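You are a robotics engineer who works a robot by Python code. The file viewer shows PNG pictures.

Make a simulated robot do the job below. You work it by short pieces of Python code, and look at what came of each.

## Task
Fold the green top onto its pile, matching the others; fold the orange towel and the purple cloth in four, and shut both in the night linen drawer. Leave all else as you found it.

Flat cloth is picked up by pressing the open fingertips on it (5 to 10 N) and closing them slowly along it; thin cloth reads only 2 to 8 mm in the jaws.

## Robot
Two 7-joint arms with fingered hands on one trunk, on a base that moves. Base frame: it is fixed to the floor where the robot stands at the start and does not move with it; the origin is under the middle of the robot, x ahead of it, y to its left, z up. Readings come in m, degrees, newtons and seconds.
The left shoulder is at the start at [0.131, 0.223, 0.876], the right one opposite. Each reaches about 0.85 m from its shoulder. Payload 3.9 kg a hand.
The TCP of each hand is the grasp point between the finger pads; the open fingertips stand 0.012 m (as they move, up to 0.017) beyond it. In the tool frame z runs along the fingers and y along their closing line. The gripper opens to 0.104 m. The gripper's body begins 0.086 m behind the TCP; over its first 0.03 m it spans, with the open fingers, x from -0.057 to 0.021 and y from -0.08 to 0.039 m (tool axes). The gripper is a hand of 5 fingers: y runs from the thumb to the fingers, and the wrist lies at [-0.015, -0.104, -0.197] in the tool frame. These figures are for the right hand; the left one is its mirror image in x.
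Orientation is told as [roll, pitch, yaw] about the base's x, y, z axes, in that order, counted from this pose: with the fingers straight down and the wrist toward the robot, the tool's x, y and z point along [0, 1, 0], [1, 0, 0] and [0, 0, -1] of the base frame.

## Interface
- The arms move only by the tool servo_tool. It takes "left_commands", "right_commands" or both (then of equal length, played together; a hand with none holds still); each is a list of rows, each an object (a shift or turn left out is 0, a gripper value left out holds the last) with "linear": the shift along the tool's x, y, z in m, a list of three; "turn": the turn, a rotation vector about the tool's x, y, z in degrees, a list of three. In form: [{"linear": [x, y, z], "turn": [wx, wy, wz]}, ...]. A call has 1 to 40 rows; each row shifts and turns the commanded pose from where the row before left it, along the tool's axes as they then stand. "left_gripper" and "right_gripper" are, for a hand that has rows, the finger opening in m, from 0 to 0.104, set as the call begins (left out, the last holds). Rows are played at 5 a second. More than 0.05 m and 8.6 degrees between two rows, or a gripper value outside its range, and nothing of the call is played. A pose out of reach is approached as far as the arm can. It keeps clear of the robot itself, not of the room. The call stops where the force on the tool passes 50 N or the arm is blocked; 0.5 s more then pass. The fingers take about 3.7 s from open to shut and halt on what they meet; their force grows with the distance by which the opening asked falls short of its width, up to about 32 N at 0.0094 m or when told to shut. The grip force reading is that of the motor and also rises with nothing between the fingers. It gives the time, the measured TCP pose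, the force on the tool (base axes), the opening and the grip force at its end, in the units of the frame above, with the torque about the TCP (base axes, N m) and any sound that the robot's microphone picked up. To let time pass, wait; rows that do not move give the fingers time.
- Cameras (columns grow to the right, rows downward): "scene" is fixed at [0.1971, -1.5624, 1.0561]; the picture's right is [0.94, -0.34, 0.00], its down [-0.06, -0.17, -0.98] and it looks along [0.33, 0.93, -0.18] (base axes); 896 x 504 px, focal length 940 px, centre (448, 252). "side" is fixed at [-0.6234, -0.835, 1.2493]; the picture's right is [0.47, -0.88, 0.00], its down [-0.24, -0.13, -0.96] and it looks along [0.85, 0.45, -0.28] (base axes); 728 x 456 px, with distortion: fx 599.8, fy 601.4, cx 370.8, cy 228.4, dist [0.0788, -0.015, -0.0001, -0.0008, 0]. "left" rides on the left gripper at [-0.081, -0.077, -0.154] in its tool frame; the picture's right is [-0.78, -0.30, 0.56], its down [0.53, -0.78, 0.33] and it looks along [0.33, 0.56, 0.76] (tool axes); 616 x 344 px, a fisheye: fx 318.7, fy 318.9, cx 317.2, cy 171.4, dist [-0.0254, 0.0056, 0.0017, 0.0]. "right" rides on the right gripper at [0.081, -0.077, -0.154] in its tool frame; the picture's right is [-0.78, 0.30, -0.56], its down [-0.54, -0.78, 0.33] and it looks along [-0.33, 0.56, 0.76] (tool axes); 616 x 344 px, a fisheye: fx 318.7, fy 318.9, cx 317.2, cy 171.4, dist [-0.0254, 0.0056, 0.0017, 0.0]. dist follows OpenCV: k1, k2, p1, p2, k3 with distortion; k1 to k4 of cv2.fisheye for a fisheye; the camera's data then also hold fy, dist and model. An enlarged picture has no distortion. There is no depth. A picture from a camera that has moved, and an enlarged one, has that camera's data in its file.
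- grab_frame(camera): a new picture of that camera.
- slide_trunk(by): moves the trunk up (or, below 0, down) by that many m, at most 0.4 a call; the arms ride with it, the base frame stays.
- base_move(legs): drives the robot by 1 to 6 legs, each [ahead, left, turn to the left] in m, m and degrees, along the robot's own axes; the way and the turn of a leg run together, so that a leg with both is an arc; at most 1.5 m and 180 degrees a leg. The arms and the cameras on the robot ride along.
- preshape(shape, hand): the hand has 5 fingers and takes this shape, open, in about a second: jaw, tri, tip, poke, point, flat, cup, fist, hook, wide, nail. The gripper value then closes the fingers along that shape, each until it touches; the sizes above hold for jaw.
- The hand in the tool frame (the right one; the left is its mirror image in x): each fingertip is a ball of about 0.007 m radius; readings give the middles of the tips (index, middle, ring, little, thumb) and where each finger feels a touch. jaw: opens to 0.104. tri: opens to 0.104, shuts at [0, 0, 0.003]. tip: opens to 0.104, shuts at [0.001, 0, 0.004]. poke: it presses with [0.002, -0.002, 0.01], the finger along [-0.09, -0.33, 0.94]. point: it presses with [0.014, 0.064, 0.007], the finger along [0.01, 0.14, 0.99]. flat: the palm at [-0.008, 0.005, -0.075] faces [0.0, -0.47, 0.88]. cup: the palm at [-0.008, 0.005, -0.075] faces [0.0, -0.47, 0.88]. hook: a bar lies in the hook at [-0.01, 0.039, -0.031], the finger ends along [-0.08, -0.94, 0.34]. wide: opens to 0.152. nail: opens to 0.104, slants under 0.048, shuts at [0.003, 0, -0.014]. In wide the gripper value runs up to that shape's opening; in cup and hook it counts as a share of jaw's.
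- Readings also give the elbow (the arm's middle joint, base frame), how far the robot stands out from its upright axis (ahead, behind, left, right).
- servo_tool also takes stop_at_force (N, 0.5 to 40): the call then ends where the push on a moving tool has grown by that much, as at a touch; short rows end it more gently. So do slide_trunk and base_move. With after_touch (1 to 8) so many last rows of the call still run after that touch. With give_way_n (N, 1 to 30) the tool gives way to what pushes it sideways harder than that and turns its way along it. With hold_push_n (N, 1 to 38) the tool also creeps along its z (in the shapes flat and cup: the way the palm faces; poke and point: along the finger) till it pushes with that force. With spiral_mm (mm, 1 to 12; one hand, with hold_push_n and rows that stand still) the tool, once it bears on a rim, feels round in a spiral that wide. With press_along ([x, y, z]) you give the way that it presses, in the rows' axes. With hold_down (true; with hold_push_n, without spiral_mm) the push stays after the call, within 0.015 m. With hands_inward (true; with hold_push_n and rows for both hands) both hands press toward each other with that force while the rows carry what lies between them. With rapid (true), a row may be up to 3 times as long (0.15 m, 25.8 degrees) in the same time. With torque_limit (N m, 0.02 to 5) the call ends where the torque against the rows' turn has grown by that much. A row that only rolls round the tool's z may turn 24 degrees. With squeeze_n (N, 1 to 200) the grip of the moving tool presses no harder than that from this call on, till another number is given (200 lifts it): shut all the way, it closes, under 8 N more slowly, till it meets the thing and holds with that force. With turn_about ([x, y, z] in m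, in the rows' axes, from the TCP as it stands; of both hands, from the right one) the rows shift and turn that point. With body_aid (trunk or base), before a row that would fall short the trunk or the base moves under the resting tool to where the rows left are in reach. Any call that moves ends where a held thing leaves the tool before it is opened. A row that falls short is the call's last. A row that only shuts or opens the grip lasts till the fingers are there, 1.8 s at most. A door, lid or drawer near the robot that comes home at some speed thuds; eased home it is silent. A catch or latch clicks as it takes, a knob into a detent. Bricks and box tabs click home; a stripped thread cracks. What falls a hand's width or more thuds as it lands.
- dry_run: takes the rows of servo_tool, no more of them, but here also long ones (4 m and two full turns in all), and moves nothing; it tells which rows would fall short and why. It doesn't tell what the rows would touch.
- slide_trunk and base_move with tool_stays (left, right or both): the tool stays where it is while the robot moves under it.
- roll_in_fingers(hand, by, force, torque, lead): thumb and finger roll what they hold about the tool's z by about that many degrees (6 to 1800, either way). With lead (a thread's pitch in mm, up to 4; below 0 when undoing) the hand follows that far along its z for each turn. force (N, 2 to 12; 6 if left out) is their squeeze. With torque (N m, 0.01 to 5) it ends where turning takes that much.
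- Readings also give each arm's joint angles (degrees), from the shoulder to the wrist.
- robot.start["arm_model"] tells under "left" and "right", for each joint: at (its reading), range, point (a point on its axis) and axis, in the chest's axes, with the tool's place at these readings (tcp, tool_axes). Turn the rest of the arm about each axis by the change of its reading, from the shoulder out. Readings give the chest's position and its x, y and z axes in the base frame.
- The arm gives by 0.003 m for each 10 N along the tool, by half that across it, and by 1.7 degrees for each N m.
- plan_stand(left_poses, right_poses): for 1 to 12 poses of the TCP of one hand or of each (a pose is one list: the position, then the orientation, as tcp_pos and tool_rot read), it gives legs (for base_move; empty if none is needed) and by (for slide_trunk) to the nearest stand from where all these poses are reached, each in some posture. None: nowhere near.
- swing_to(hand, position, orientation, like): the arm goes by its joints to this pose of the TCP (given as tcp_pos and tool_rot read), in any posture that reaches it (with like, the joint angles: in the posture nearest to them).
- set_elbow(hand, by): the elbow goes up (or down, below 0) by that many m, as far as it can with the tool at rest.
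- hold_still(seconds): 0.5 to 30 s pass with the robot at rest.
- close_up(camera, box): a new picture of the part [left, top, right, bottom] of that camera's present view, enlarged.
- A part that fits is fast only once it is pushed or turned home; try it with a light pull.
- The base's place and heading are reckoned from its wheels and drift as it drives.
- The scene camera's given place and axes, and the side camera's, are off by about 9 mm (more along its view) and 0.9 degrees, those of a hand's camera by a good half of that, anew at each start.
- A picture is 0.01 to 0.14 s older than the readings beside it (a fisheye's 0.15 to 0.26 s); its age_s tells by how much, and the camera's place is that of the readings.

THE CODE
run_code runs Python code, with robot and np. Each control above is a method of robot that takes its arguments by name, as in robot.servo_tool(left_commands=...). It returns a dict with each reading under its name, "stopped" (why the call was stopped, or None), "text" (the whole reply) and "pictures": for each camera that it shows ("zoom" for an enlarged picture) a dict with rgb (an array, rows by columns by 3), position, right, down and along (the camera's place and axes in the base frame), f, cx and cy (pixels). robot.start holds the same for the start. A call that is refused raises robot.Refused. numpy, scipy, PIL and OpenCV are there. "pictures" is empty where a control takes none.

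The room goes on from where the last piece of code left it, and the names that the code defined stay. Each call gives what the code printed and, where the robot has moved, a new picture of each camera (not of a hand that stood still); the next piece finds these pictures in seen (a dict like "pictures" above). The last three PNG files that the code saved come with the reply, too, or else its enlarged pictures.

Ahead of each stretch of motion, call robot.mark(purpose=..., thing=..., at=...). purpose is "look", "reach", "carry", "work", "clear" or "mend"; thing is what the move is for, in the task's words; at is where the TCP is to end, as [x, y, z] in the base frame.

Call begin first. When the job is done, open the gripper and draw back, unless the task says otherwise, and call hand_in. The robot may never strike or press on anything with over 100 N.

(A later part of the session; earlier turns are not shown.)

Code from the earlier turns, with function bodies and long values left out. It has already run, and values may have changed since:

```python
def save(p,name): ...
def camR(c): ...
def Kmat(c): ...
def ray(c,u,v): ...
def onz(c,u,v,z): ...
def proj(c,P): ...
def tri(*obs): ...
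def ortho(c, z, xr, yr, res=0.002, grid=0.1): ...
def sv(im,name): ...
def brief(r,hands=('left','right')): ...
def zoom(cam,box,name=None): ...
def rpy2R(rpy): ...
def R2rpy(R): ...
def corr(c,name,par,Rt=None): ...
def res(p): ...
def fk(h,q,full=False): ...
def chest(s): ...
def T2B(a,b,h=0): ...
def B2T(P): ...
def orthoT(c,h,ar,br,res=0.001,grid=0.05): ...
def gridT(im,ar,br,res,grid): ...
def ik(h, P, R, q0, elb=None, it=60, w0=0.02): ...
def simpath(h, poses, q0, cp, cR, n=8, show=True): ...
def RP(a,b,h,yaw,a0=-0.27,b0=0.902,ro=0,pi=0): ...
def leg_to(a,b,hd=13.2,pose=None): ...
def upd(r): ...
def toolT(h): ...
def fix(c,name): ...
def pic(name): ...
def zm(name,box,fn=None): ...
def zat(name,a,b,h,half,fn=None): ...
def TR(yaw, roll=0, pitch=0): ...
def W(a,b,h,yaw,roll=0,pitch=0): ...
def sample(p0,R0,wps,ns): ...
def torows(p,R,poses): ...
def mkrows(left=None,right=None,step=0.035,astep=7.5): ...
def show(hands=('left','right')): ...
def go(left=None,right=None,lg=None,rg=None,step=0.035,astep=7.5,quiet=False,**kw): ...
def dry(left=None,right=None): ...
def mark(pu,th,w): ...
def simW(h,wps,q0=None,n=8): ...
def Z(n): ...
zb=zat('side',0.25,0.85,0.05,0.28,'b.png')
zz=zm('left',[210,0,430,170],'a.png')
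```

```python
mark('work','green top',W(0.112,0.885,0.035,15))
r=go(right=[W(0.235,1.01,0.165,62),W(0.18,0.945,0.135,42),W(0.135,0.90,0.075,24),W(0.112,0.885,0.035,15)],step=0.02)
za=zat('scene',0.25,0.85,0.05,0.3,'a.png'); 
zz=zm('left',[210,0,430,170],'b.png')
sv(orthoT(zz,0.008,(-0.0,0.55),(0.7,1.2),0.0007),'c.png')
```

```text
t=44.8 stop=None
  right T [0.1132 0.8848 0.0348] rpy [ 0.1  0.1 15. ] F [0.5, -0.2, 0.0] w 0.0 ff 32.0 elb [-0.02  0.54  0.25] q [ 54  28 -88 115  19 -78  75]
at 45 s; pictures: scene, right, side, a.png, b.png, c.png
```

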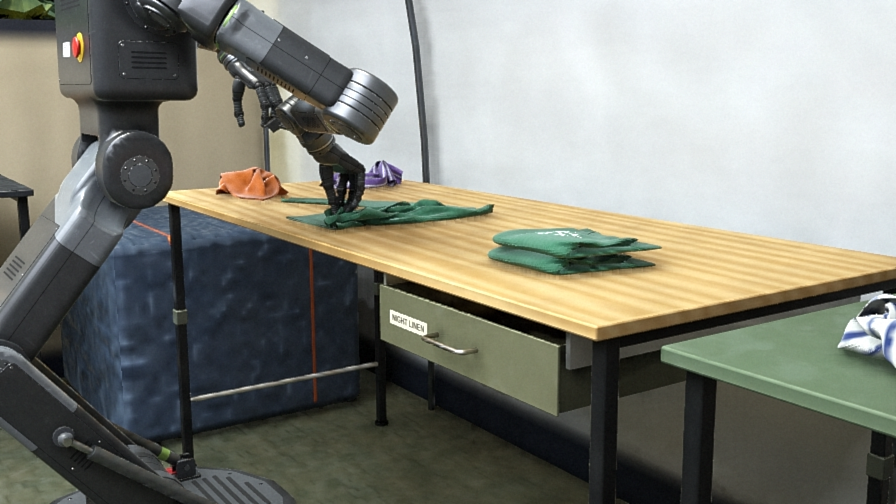

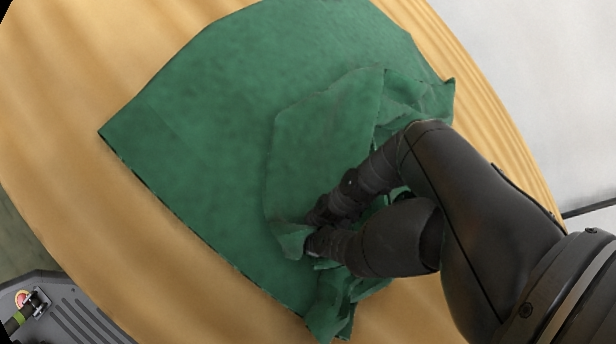

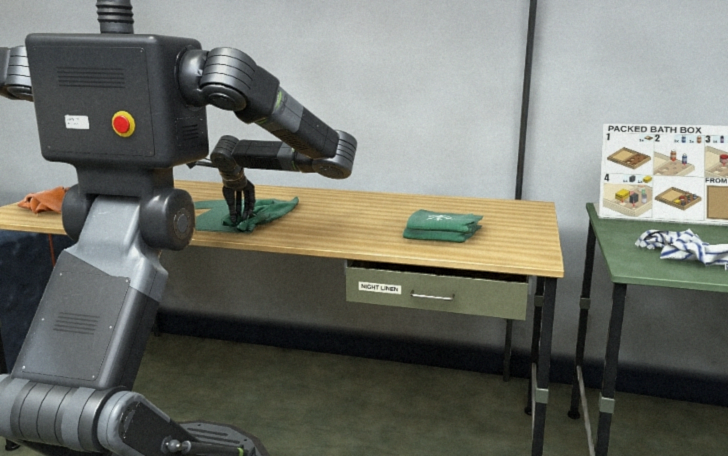

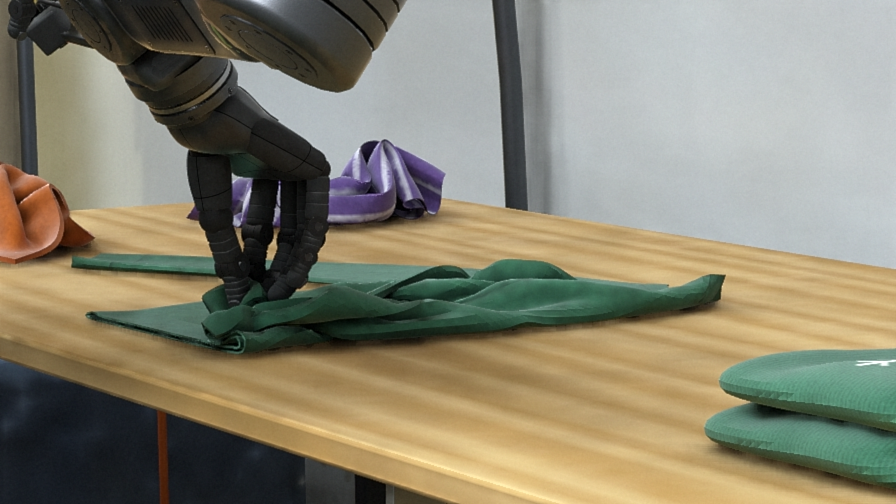

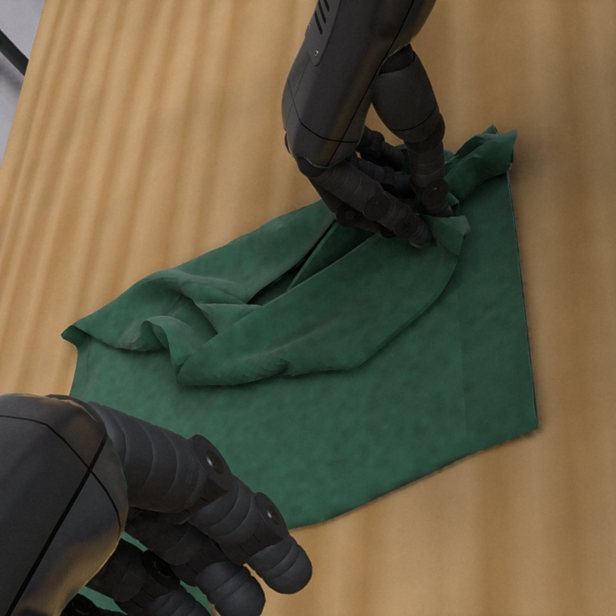

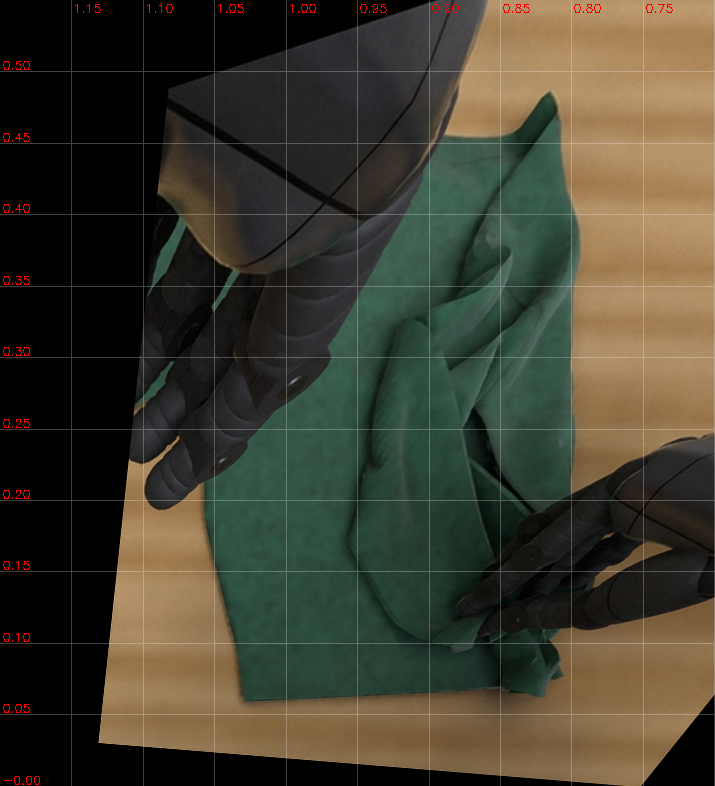

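```python
mark('clear','green top',W(0.108,0.885,0.08,20))
r=go(right=[W(0.110,0.885,0.030,15)]*5+[W(0.108,0.885,0.075,18)],rg=0.04,step=0.016,quiet=True)
mark('reach','green top',W(0.2,1.296,0.015,-53))
r=go(right=[W(0.095,0.97,0.085,55),W(0.088,1.02,0.045,78)],left=[W(0.17,1.28,0.12,-56),W(0.2,1.296,0.045,-53)],rg=0.045,lg=0.05,step=0.025)
sv(np.hstack([orthoT(pic('left'),0.005,(0,0.5),(1.0,1.5)),orthoT(pic('right'),0.005,(0,0.5),(0.8,1.3))]),'a.png')
```

```text
t=50.3 stop=None
  left T [0.2007 1.2965 0.0454] rpy [  0.1   0.5 -53. ] F [-0.1, 0.0, 0.3] w 0.0496 ff 0.1 elb [-0.13  1.42  0.36] q [ 60  68 -80  78 116 -46 -60]
  right T [0.0885 1.0197 0.0455] rpy [-0.2 -0.3 77.8] F [0.4, 0.0, -0.2] w 0.0447 ff 0.0 elb [0.04 0.62 0.3 ] q [ 69  14 -98  97  60 -43  12]
at 50 s; pictures: scene, right, left, side, a.png
```

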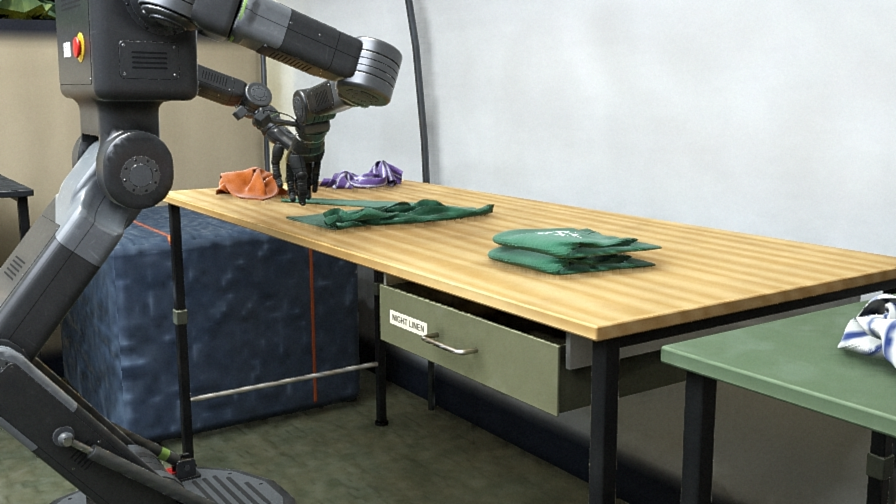

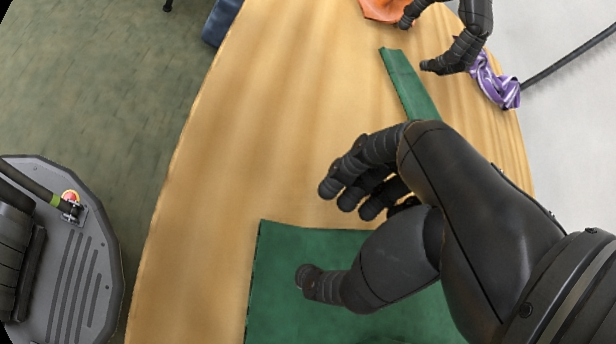

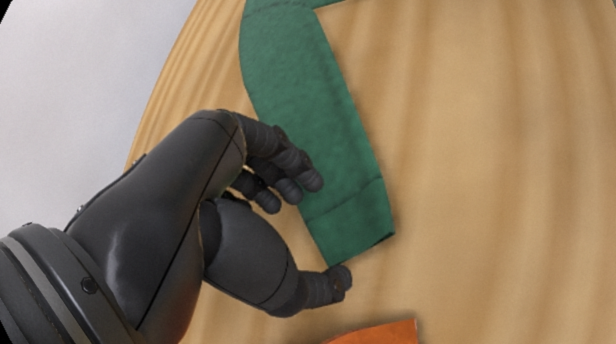

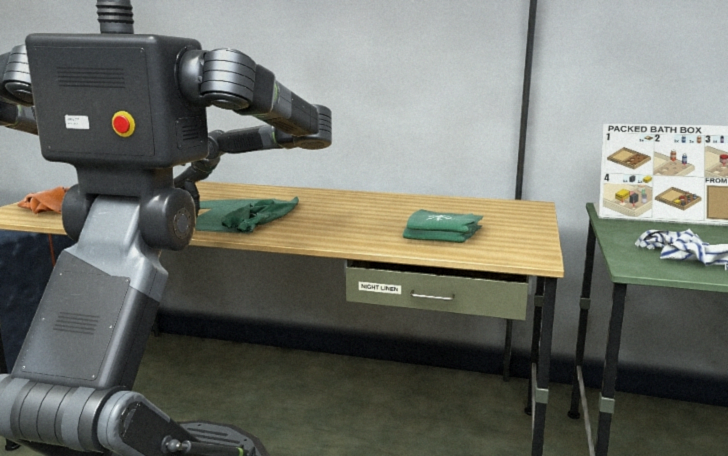

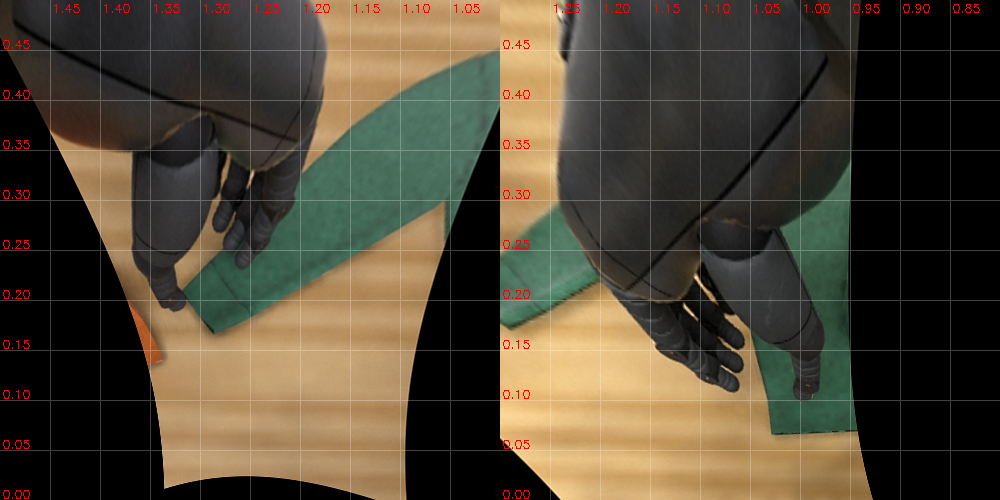

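```python
def SH(v,n): return [{'linear':[float(x)/n for x in v],'turn':[0,0,0]} for _ in range(n)]
mark('reach','green top',W(0.196,1.289,0.015,-53))
r=go(right=[W(0.087,1.026,0.023,78)],left=[W(0.196,1.289,0.023,-53)],step=0.01,quiet=True)
r=upd(robot.servo_tool(left_commands=Z(7),right_commands=Z(7),hold_push_n=7)); show()
mark('work','green top',W(0.196,1.289,0.015,-53))
r=upd(robot.servo_tool(left_commands=SH([0,0.012,0],8)+Z(2),right_commands=SH([0,-0.018,0],8)+Z(2),left_gripper=0.0,right_gripper=0.0,hold_push_n=7)); show()
print(r['left_fingertips'],r['right_fingertips'])
zm('right',[230,150,390,310],'a.png'); zm('left',[250,140,410,300],'b.png');
```

```text
t=53.4 stop=None
  left T [0.197  1.2888 0.0156] rpy [ -0.1  -0.9 -53. ] F [-0.8, -0.2, 8.0] w 0.0495 ff 0.0 elb [-0.13  1.42  0.34] q [ 56  66 -79  76 118 -42 -65]
  right T [0.0863 1.0268 0.0164] rpy [-0.2  0.1 78.4] F [0.8, 0.5, 7.4] w 0.0445 ff 0.2 elb [0.04 0.63 0.29] q [ 66  12 -99  92  59 -41  10]
t=56.0 stop=None
  left T [0.2048 1.2784 0.0167] rpy [ -0.1  -0.7 -52.9] F [0.8, -1.0, 8.5] w 0.0 ff 11.4 elb [-0.12  1.41  0.34] q [ 57  64 -79  76 117 -42 -63]
  right T [0.083  1.0101 0.0163] rpy [-0.2 -0.2 78.4] F [0.5, 0.0, 5.3] w 0.0 ff 31.8 elb [0.03 0.61 0.29] q [ 66  15 -99  96  58 -41  10]
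[[-0.0057, 0.0069, 0.0042], [0.0108, 0.0046, 0.0038], [0.0275, -0.0004, 0.0], [0.0433, 0.0025, -0.0118], [0.0009, -0.0089, 0.0037]] [[0.0072, 0.0021, 0.0035], [-0.0112, 0.0047, 0.0053], [-0.0279, -0.0001, 0.001], [-0.0418, 0.0014, -0.0113], [-0.0005, -0.0034, 0.0021]]
at 56 s; pictures: scene, right, left, side, a.png, b.png
```

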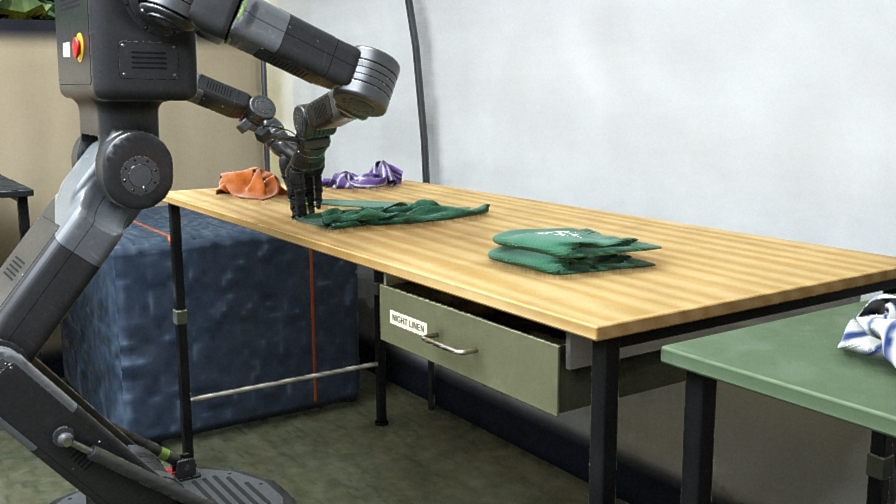

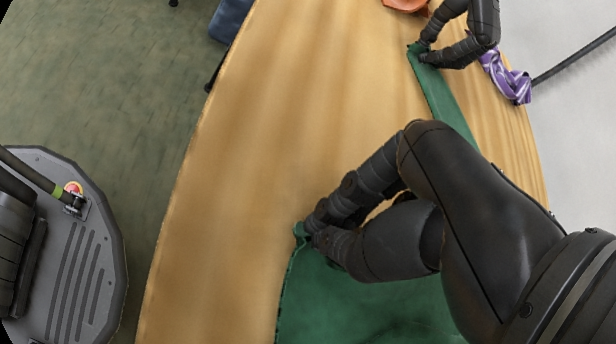

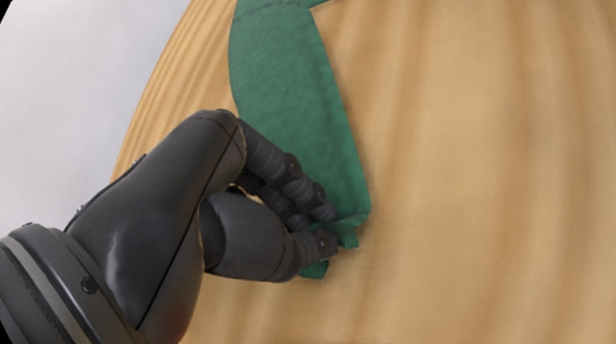

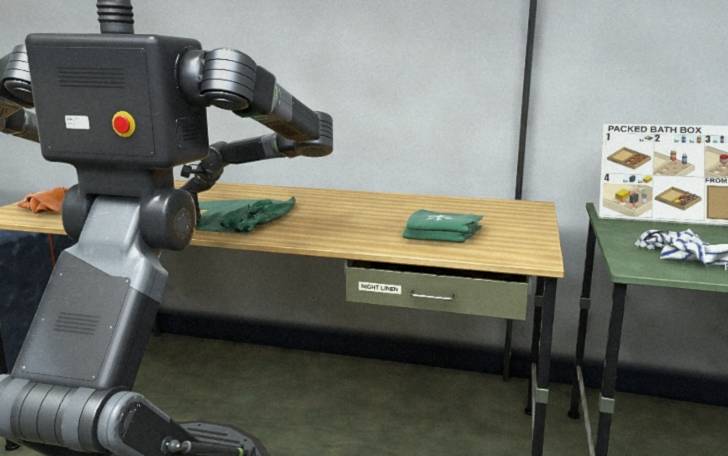

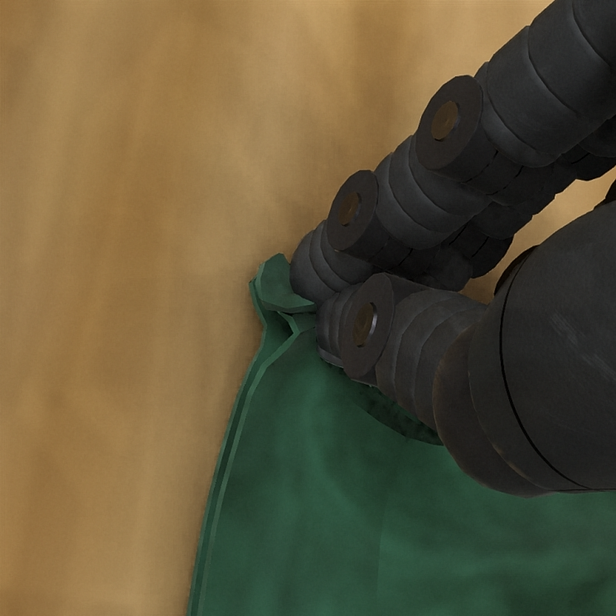

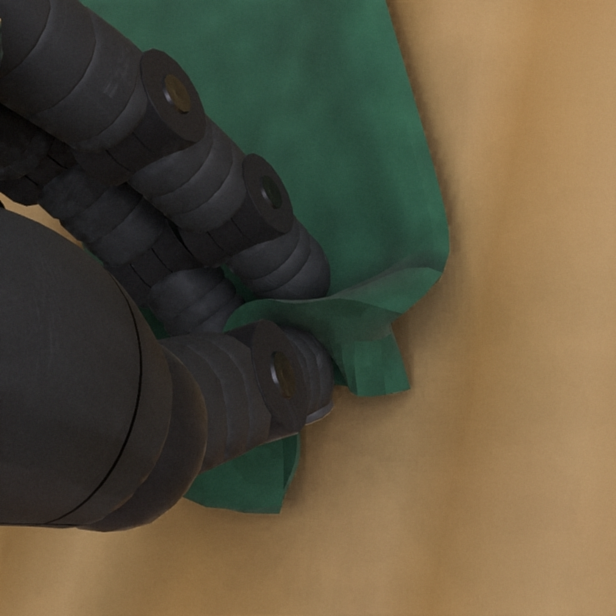

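```python
mark('work','green top',W(0.345,0.99,0.305,-78))
r=go(right=[W(0.083,1.009,0.022,78),W(0.081,1.002,0.033,79,0,-8),W(0.078,0.985,0.048,80,0,-18)],
     left=[W(0.255,1.215,0.125,-60),W(0.315,1.10,0.235,-70),W(0.345,0.99,0.305,-78)],step=0.024)
zat('scene',0.25,0.92,0.12,0.35,'a.png'); 
zz=zm('left',[220,20,500,330],'b.png')
sv(orthoT(zz,0.008,(-0.0,0.55),(0.7,1.2),0.0007),'c.png')
```

```text
t=61.4 stop=None
  left T [0.3437 0.9883 0.297 ] rpy [ -0.2   0.4 -78.1] F [-0.2, -0.1, 0.0] w 0.0 ff 32.5 elb [0.06 1.21 0.44] q [ 94  18 -78  45 111 -78 -52]
  right T [0.0779 0.9829 0.0446] rpy [  0.3 -17.7  79.5] F [0.5, 0.4, -0.8] w 0.0 ff 31.7 elb [-0.    0.54  0.28] q [ 62  29 -97 105  57 -23   3]
  !! left short by 0.008 t: 61.4
left_tcp_pos: [0.8504, 0.4227, 1.0737]
left_tool_rot: [-0.2, 0.4, -64.9]
left_contact_force: [-0.2, -0.1, 0.0]
left_moment: [0.02, -0.03, 0.03]
left_grip_width: 0.0
left_finger_force: 32.5
left_shape: jaw
left_fingertips: [[-0.0072, 0.0061, 0.0052], [0.012, 0.0051, 0.0037], [0.0275, -0.0004, 0.0], [0.0433, 0.0025, -0.0118], [0.0012, -0.0052, 0.0034]]
left_joint angles: [93.8, 18.3, -78.1,
at 62 s; pictures: scene, right, left, side, a.png, b.png, c.png
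```

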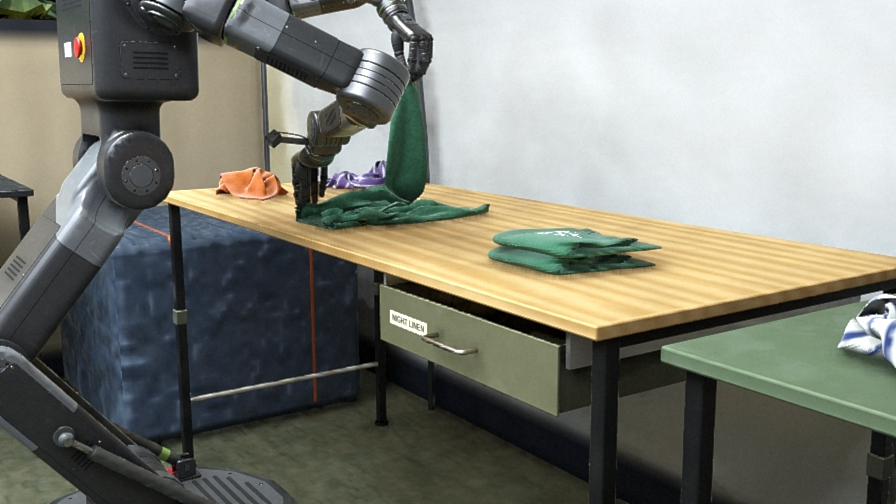

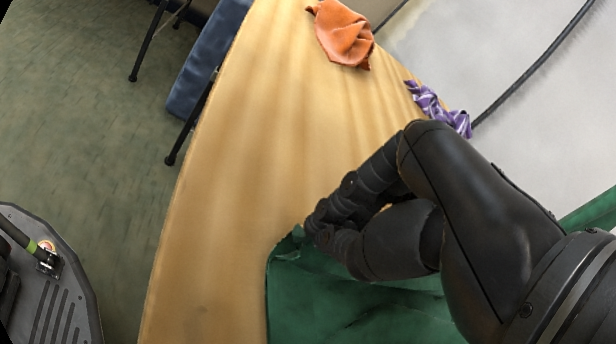

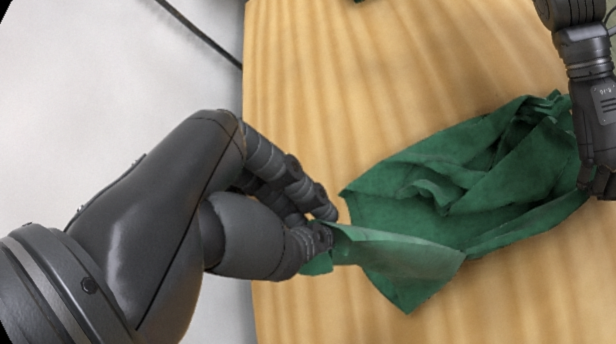

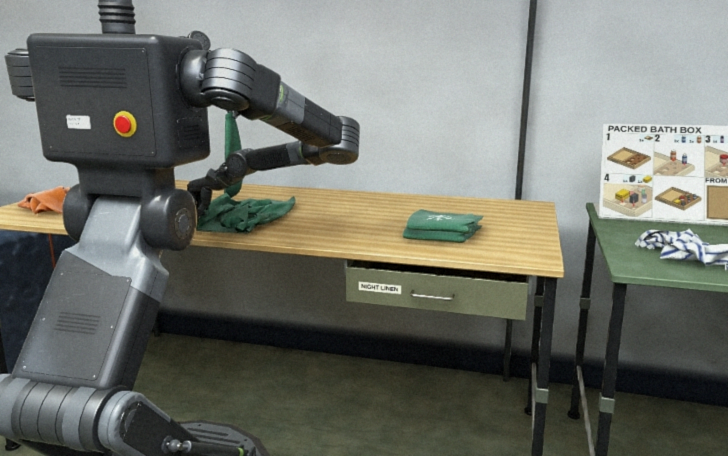

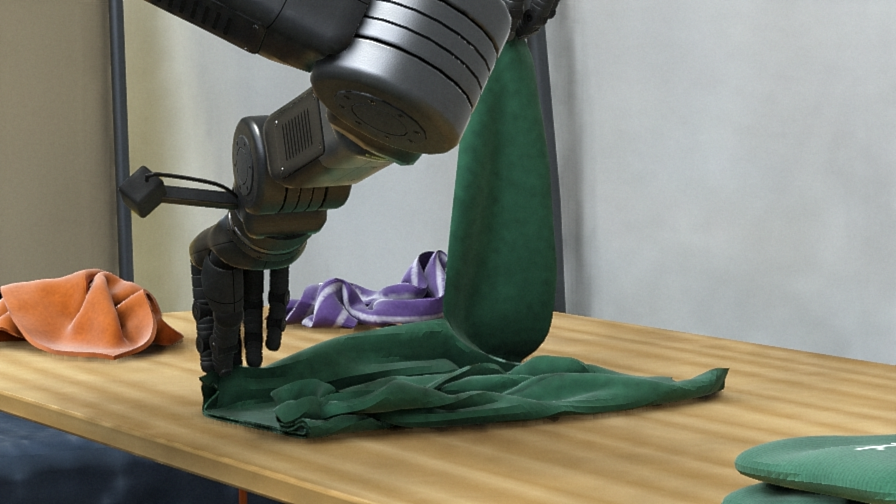

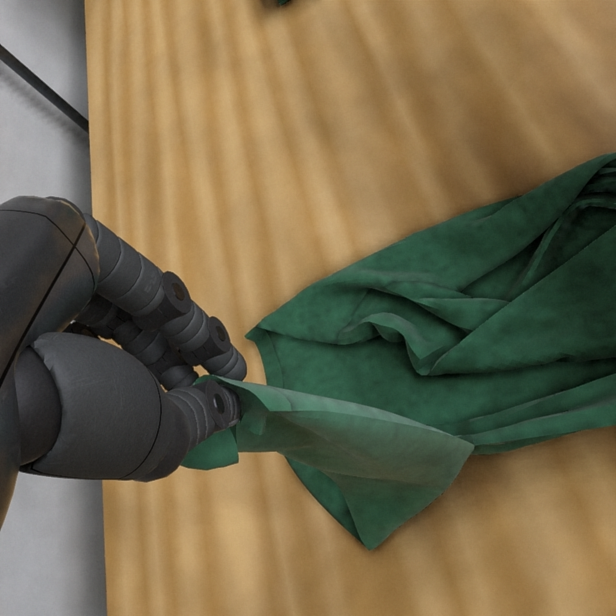

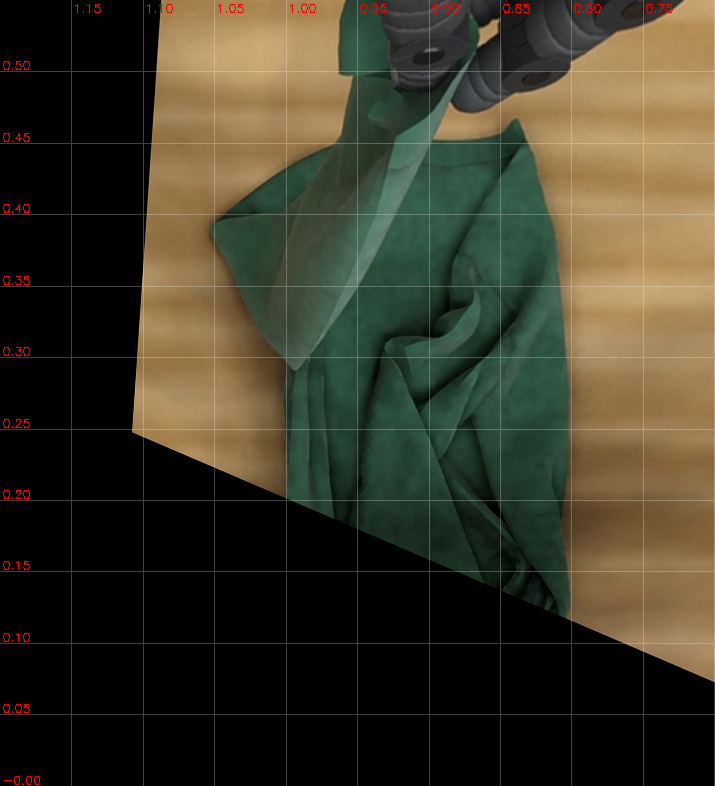

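```python
show()
mark('work','green top',W(0.29,0.77,0.165,-78))
r=go(right=[W(0.076,0.965,0.046,80,0,-24),W(0.076,0.948,0.034,80,0,-28),W(0.076,0.948,0.034,80,0,-28)],
     left=[W(0.34,0.90,0.28,-78),W(0.32,0.82,0.22,-78),W(0.29,0.77,0.165,-78)],step=0.022)
za=zat('scene',0.25,0.9,0.06,0.3,'a.png'); zb=zat('side',0.25,0.88,0.05,0.25,'b.png')
sv(np.hstack([orthoT(pic('left'),0.008,(-0.0,0.55),(0.7,1.2)),orthoT(zb,0.008,(-0.0,0.55),(0.7,1.2))]),'c.png')
```

```text
t=61.4 stop=None
  left T [0.3437 0.9883 0.297 ] rpy [ -0.2   0.4 -78.1] F [-0.2, -0.1, 0.0] w 0.0 ff 32.5 elb [0.06 1.21 0.44] q [ 94  18 -78  45 111 -78 -52]
  right T [0.0779 0.9829 0.0446] rpy [  0.3 -17.7  79.5] F [0.5, 0.4, -0.8] w 0.0 ff 31.7 elb [-0.    0.54  0.28] q [ 62  29 -97 105  57 -23   3]
t=66.1 stop=None
  left T [0.2905 0.7707 0.1644] rpy [  0.1   0.2 -78.1] F [0.0, 0.1, 0.0] w 0.0 ff 32.3 elb [0.07 1.09 0.38] q [ 83  -3 -86  46 102 -56 -36]
  right T [0.0755 0.9486 0.0347] rpy [  0.  -27.9  80.2] F [0.9, 0.3, -1.0] w 0.0 ff 31.7 elb [-0.    0.51  0.31] q [  68   35 -112  104   67    2   -7]
at 66 s; pictures: scene, right, left, side, a.png, b.png, c.png
```

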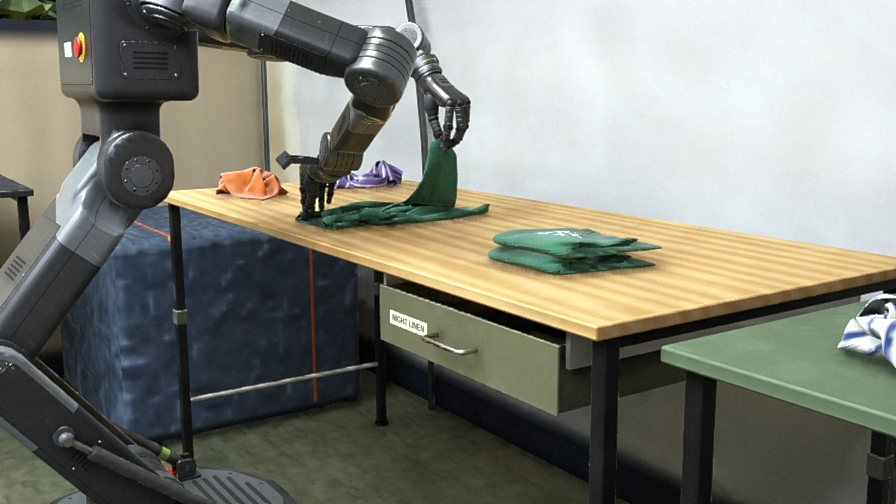

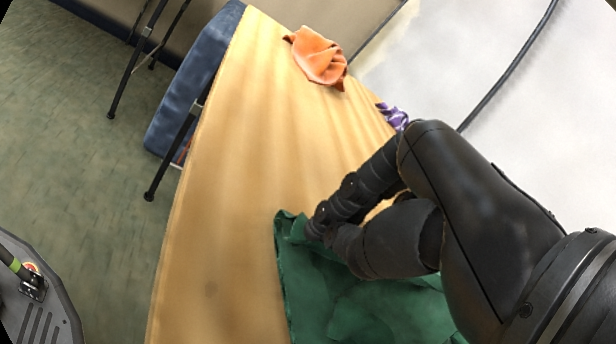

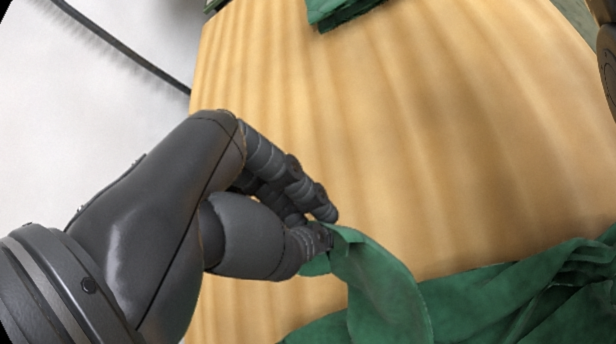

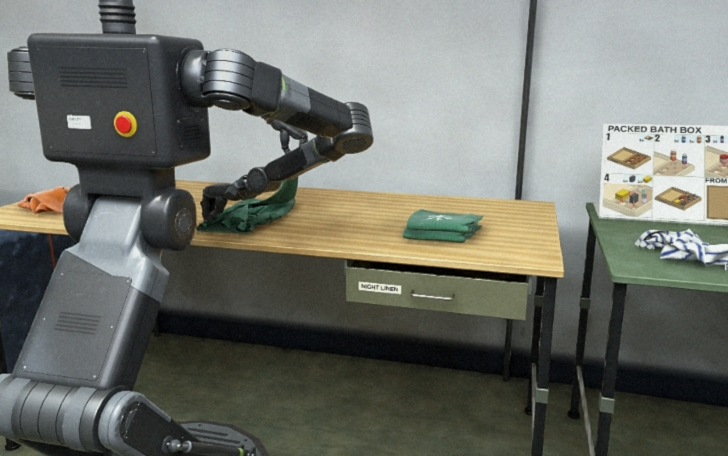

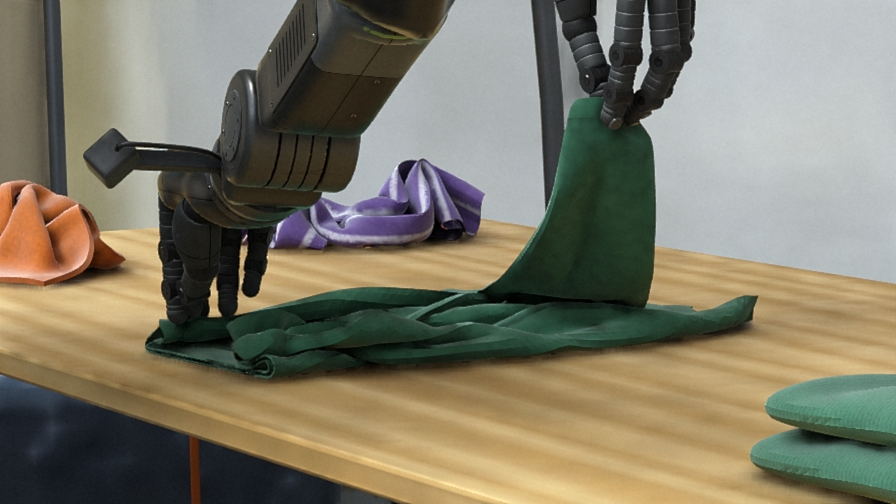

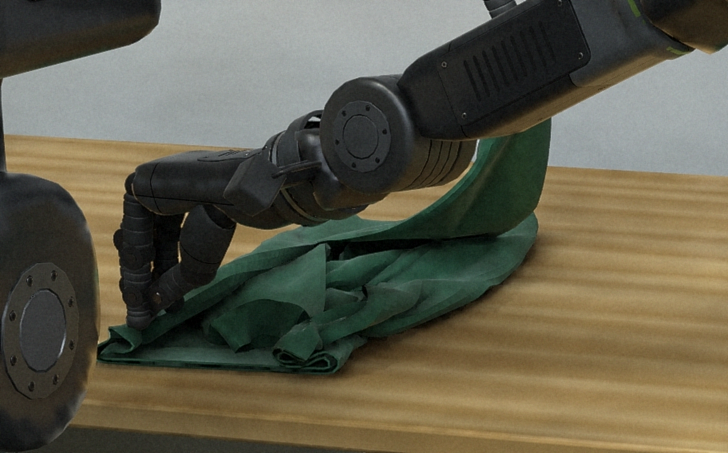

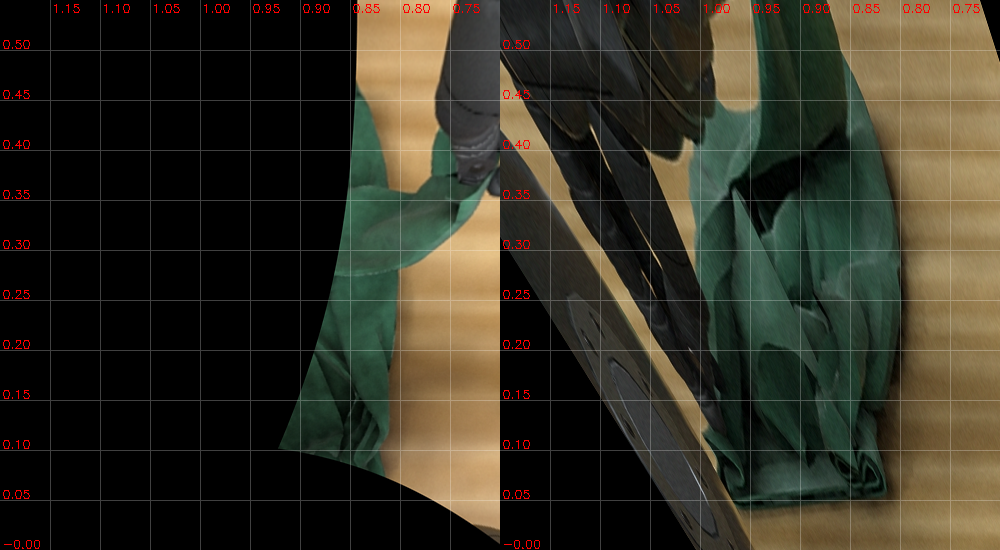

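```python
mark('clear','green top',W(0.07,0.62,0.22,62))
r=go(right=[W(0.076,0.948,0.035,80,0,-28)]*4+[W(0.074,0.925,0.068,80,0,-26)],rg=0.035,step=0.014,quiet=True)
r=go(right=[W(0.045,0.82,0.12,76,0,-12),W(0.05,0.66,0.22,65,0,0)],rg=0.055,step=0.035)
zz=zm('right',[160,0,400,220],'a.png')
sv(orthoT(zz,0.01,(-0.0,0.55),(0.7,1.2),0.0007),'b.png')
```

```text
t=70.7 stop=None
  right T [0.0504 0.6606 0.2202] rpy [ 0.2 -0.2 64.8] F [0.1, 0.5, -0.4] w 0.0546 ff 0.0 elb [-0.2   0.36  0.43] q [ 103   84 -104  130  104  -53  -24]
at 71 s; pictures: scene, right, side, a.png, b.png
```

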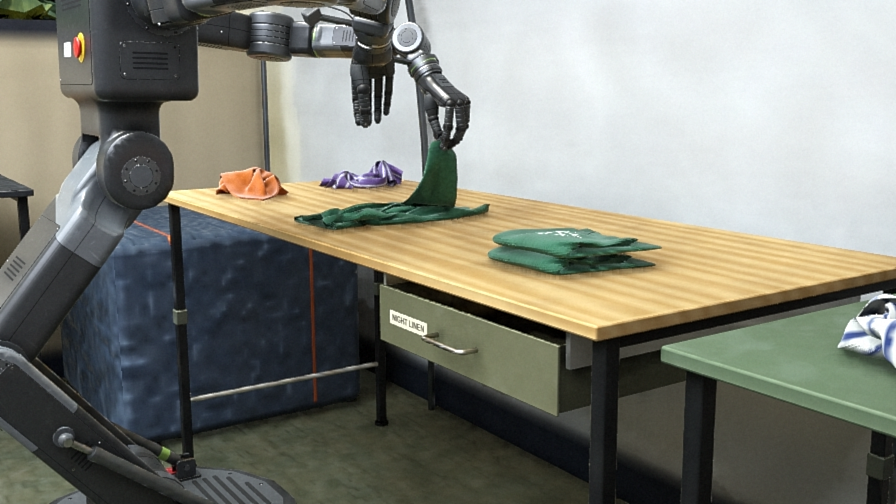

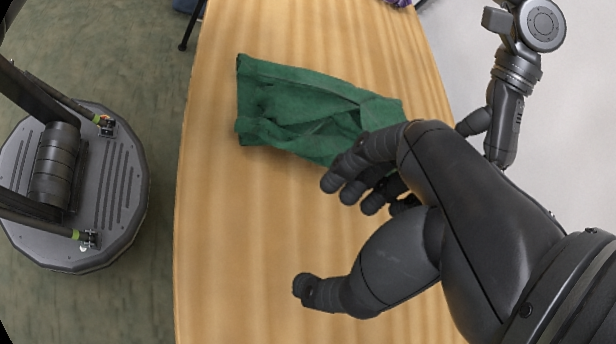

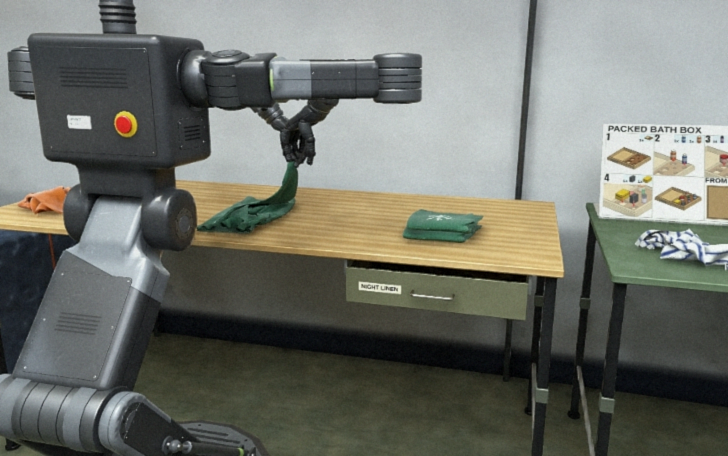

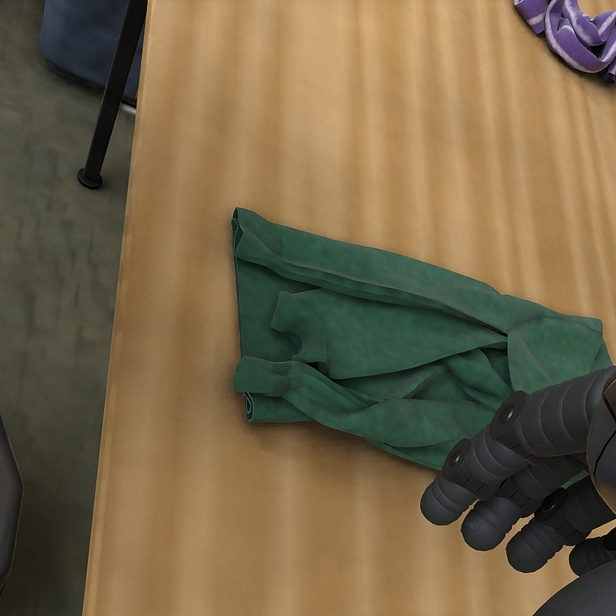

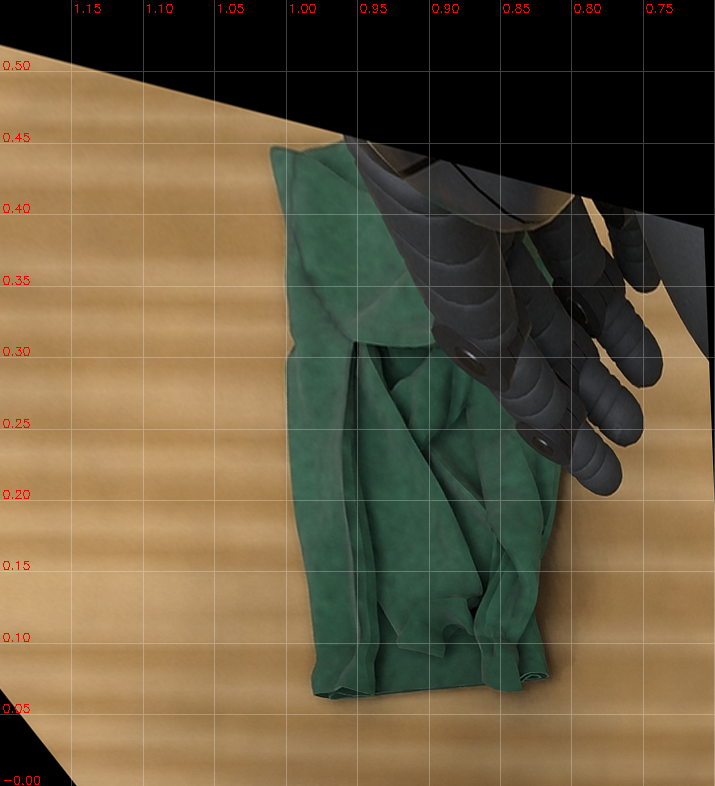

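```python
mark('work','green top',W(0.135,0.915,0.045,-20))
r=go(left=[W(0.28,0.742,0.16,-76),W(0.235,0.80,0.185,-58),W(0.175,0.87,0.125,-35),W(0.14,0.91,0.05,-20)],step=0.02)
zz=zm('right',[160,0,400,220],'a.png')
sv(orthoT(zz,0.012,(-0.0,0.55),(0.7,1.2),0.0007),'b.png')
za=zat('scene',0.25,0.9,0.04,0.3,'c.png')
```

```text
t=75.0 stop=None
  left T [0.1395 0.9092 0.0503] rpy [ -0.1   0.1 -20.2] F [0.0, 0.0, 0.4] w 0.0 ff 31.6 elb [0.03 1.25 0.34] q [  75   26 -106  112   29  -66   84]
at 76 s; pictures: scene, left, side, a.png, b.png, c.png
```

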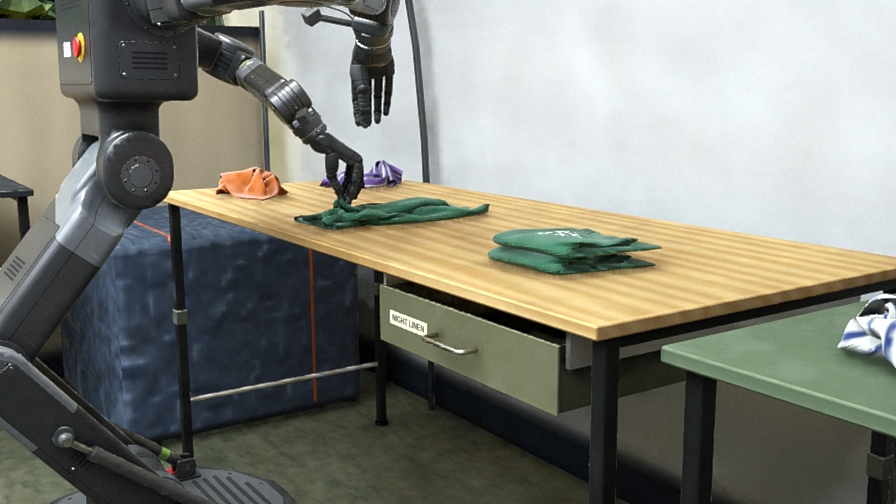

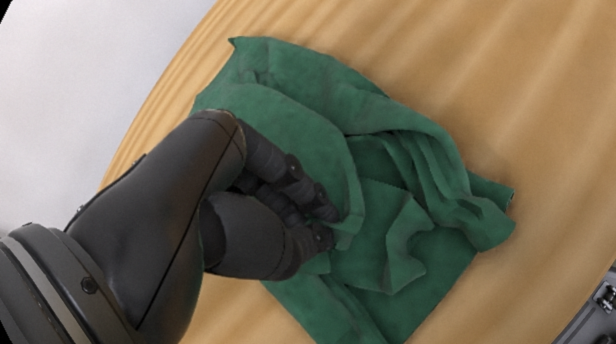

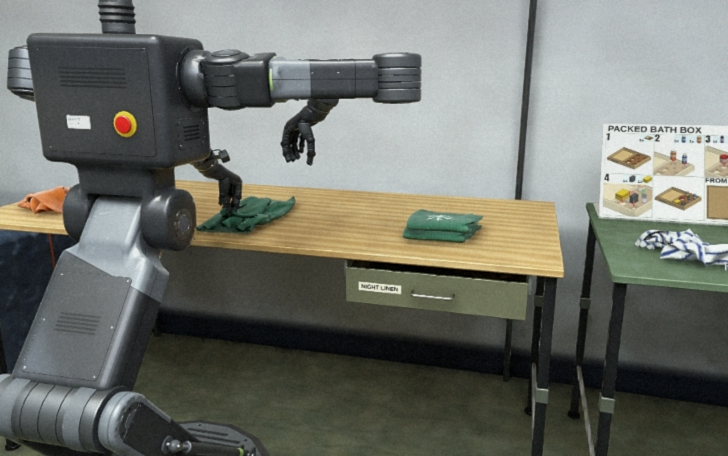

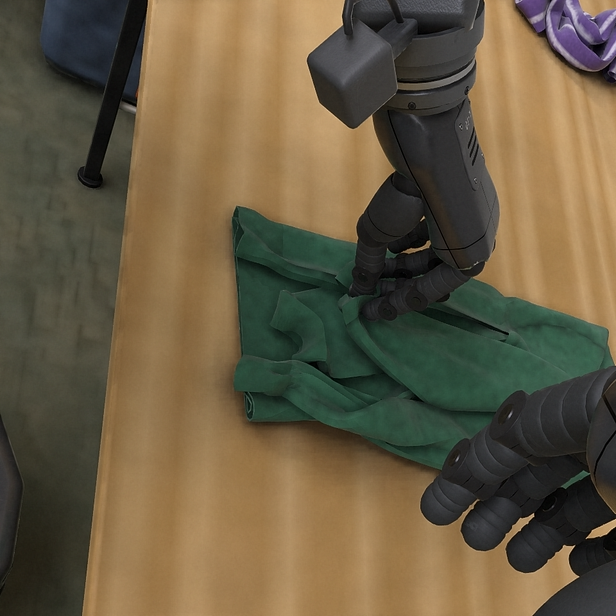

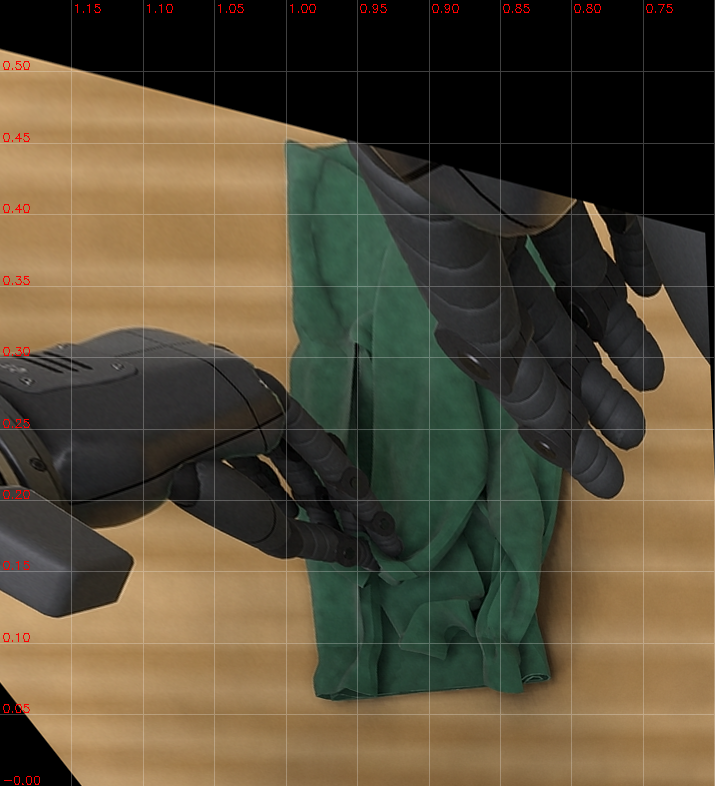

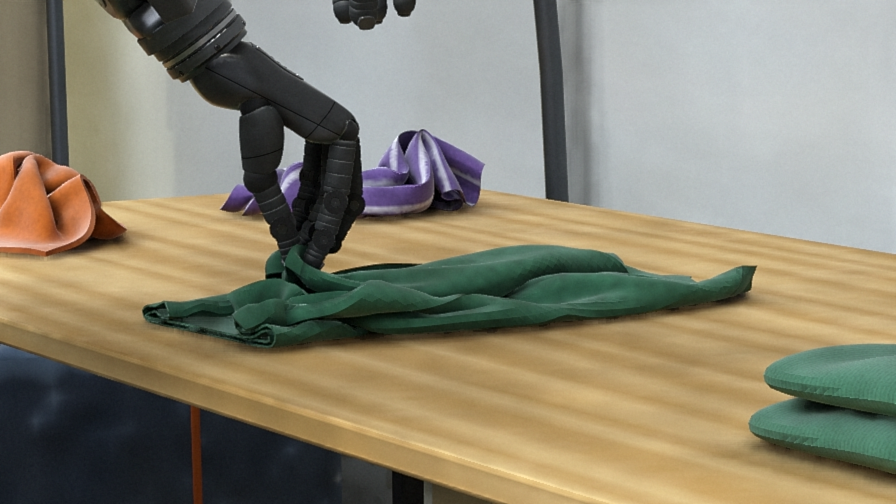

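```python
mark('clear','green top',W(0.135,0.912,0.09,-20))
r=go(left=[W(0.135,0.912,0.040,-20)]*5+[W(0.135,0.912,0.09,-20)],lg=0.04,step=0.017,quiet=True)
mark('reach','green top',W(0.44,0.975,0.015,-32))
r=go(left=[W(0.33,0.99,0.22,-32)],right=[W(0.33,0.82,0.22,32)],lg=0.055,rg=0.055)
r=upd(robot.slide_trunk(by=-0.09)); show(); print(r['chest position'],r['chest axes'],r['stands out'])
sv(np.hstack([orthoT(pic('left'),0.012,(0.15,0.55),(0.7,1.1),0.0007),orthoT(pic('right'),0.012,(0.15,0.55),(0.7,1.1),0.0007)]),'a.png')
```

```text
t=80.9 stop=None
  left T [0.3307 0.9907 0.2203] rpy [  0.2  -0.1 -31.9] F [0.0, 0.0, 0.3] w 0.0526 ff 0.1 elb [0.04 1.27 0.44] q [ 95  31 -97  80  80 -50  23]
  right T [0.3316 0.8192 0.219 ] rpy [ 0.1  0.2 32. ] F [0.2, -0.2, 0.0] w 0.0548 ff 0.1 elb [0.04 0.54 0.47] q [ 101   28 -108   79   87  -44   23]
t=82.7 stop=None
  left T [0.3302 0.9908 0.1316] rpy [  0.1  -0.1 -31.9] F [-0.2, 0.1, 0.1] w 0.0526 ff 0.0 elb [0.05 1.27 0.24] q [ 77  29 -60  87  60 -73  19]
  right T [0.3307 0.819  0.131 ] rpy [-0.3 -0.1 31.9] F [0.1, 0.4, -0.2] w 0.0548 ff 0.0 elb [0.05 0.53 0.26] q [ 79  29 -65  86  62 -70  20]
[0.2699, 0.1992, 1.1101] [[0.9695, 0.2231, -0.1011], [-0.2242, 0.9745, 0.0], [0.0986, 0.0226, 0.9949]] [0.68, 0.4, 0.45, 0.45]
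at 83 s; pictures: scene, right, left, side, a.png
```

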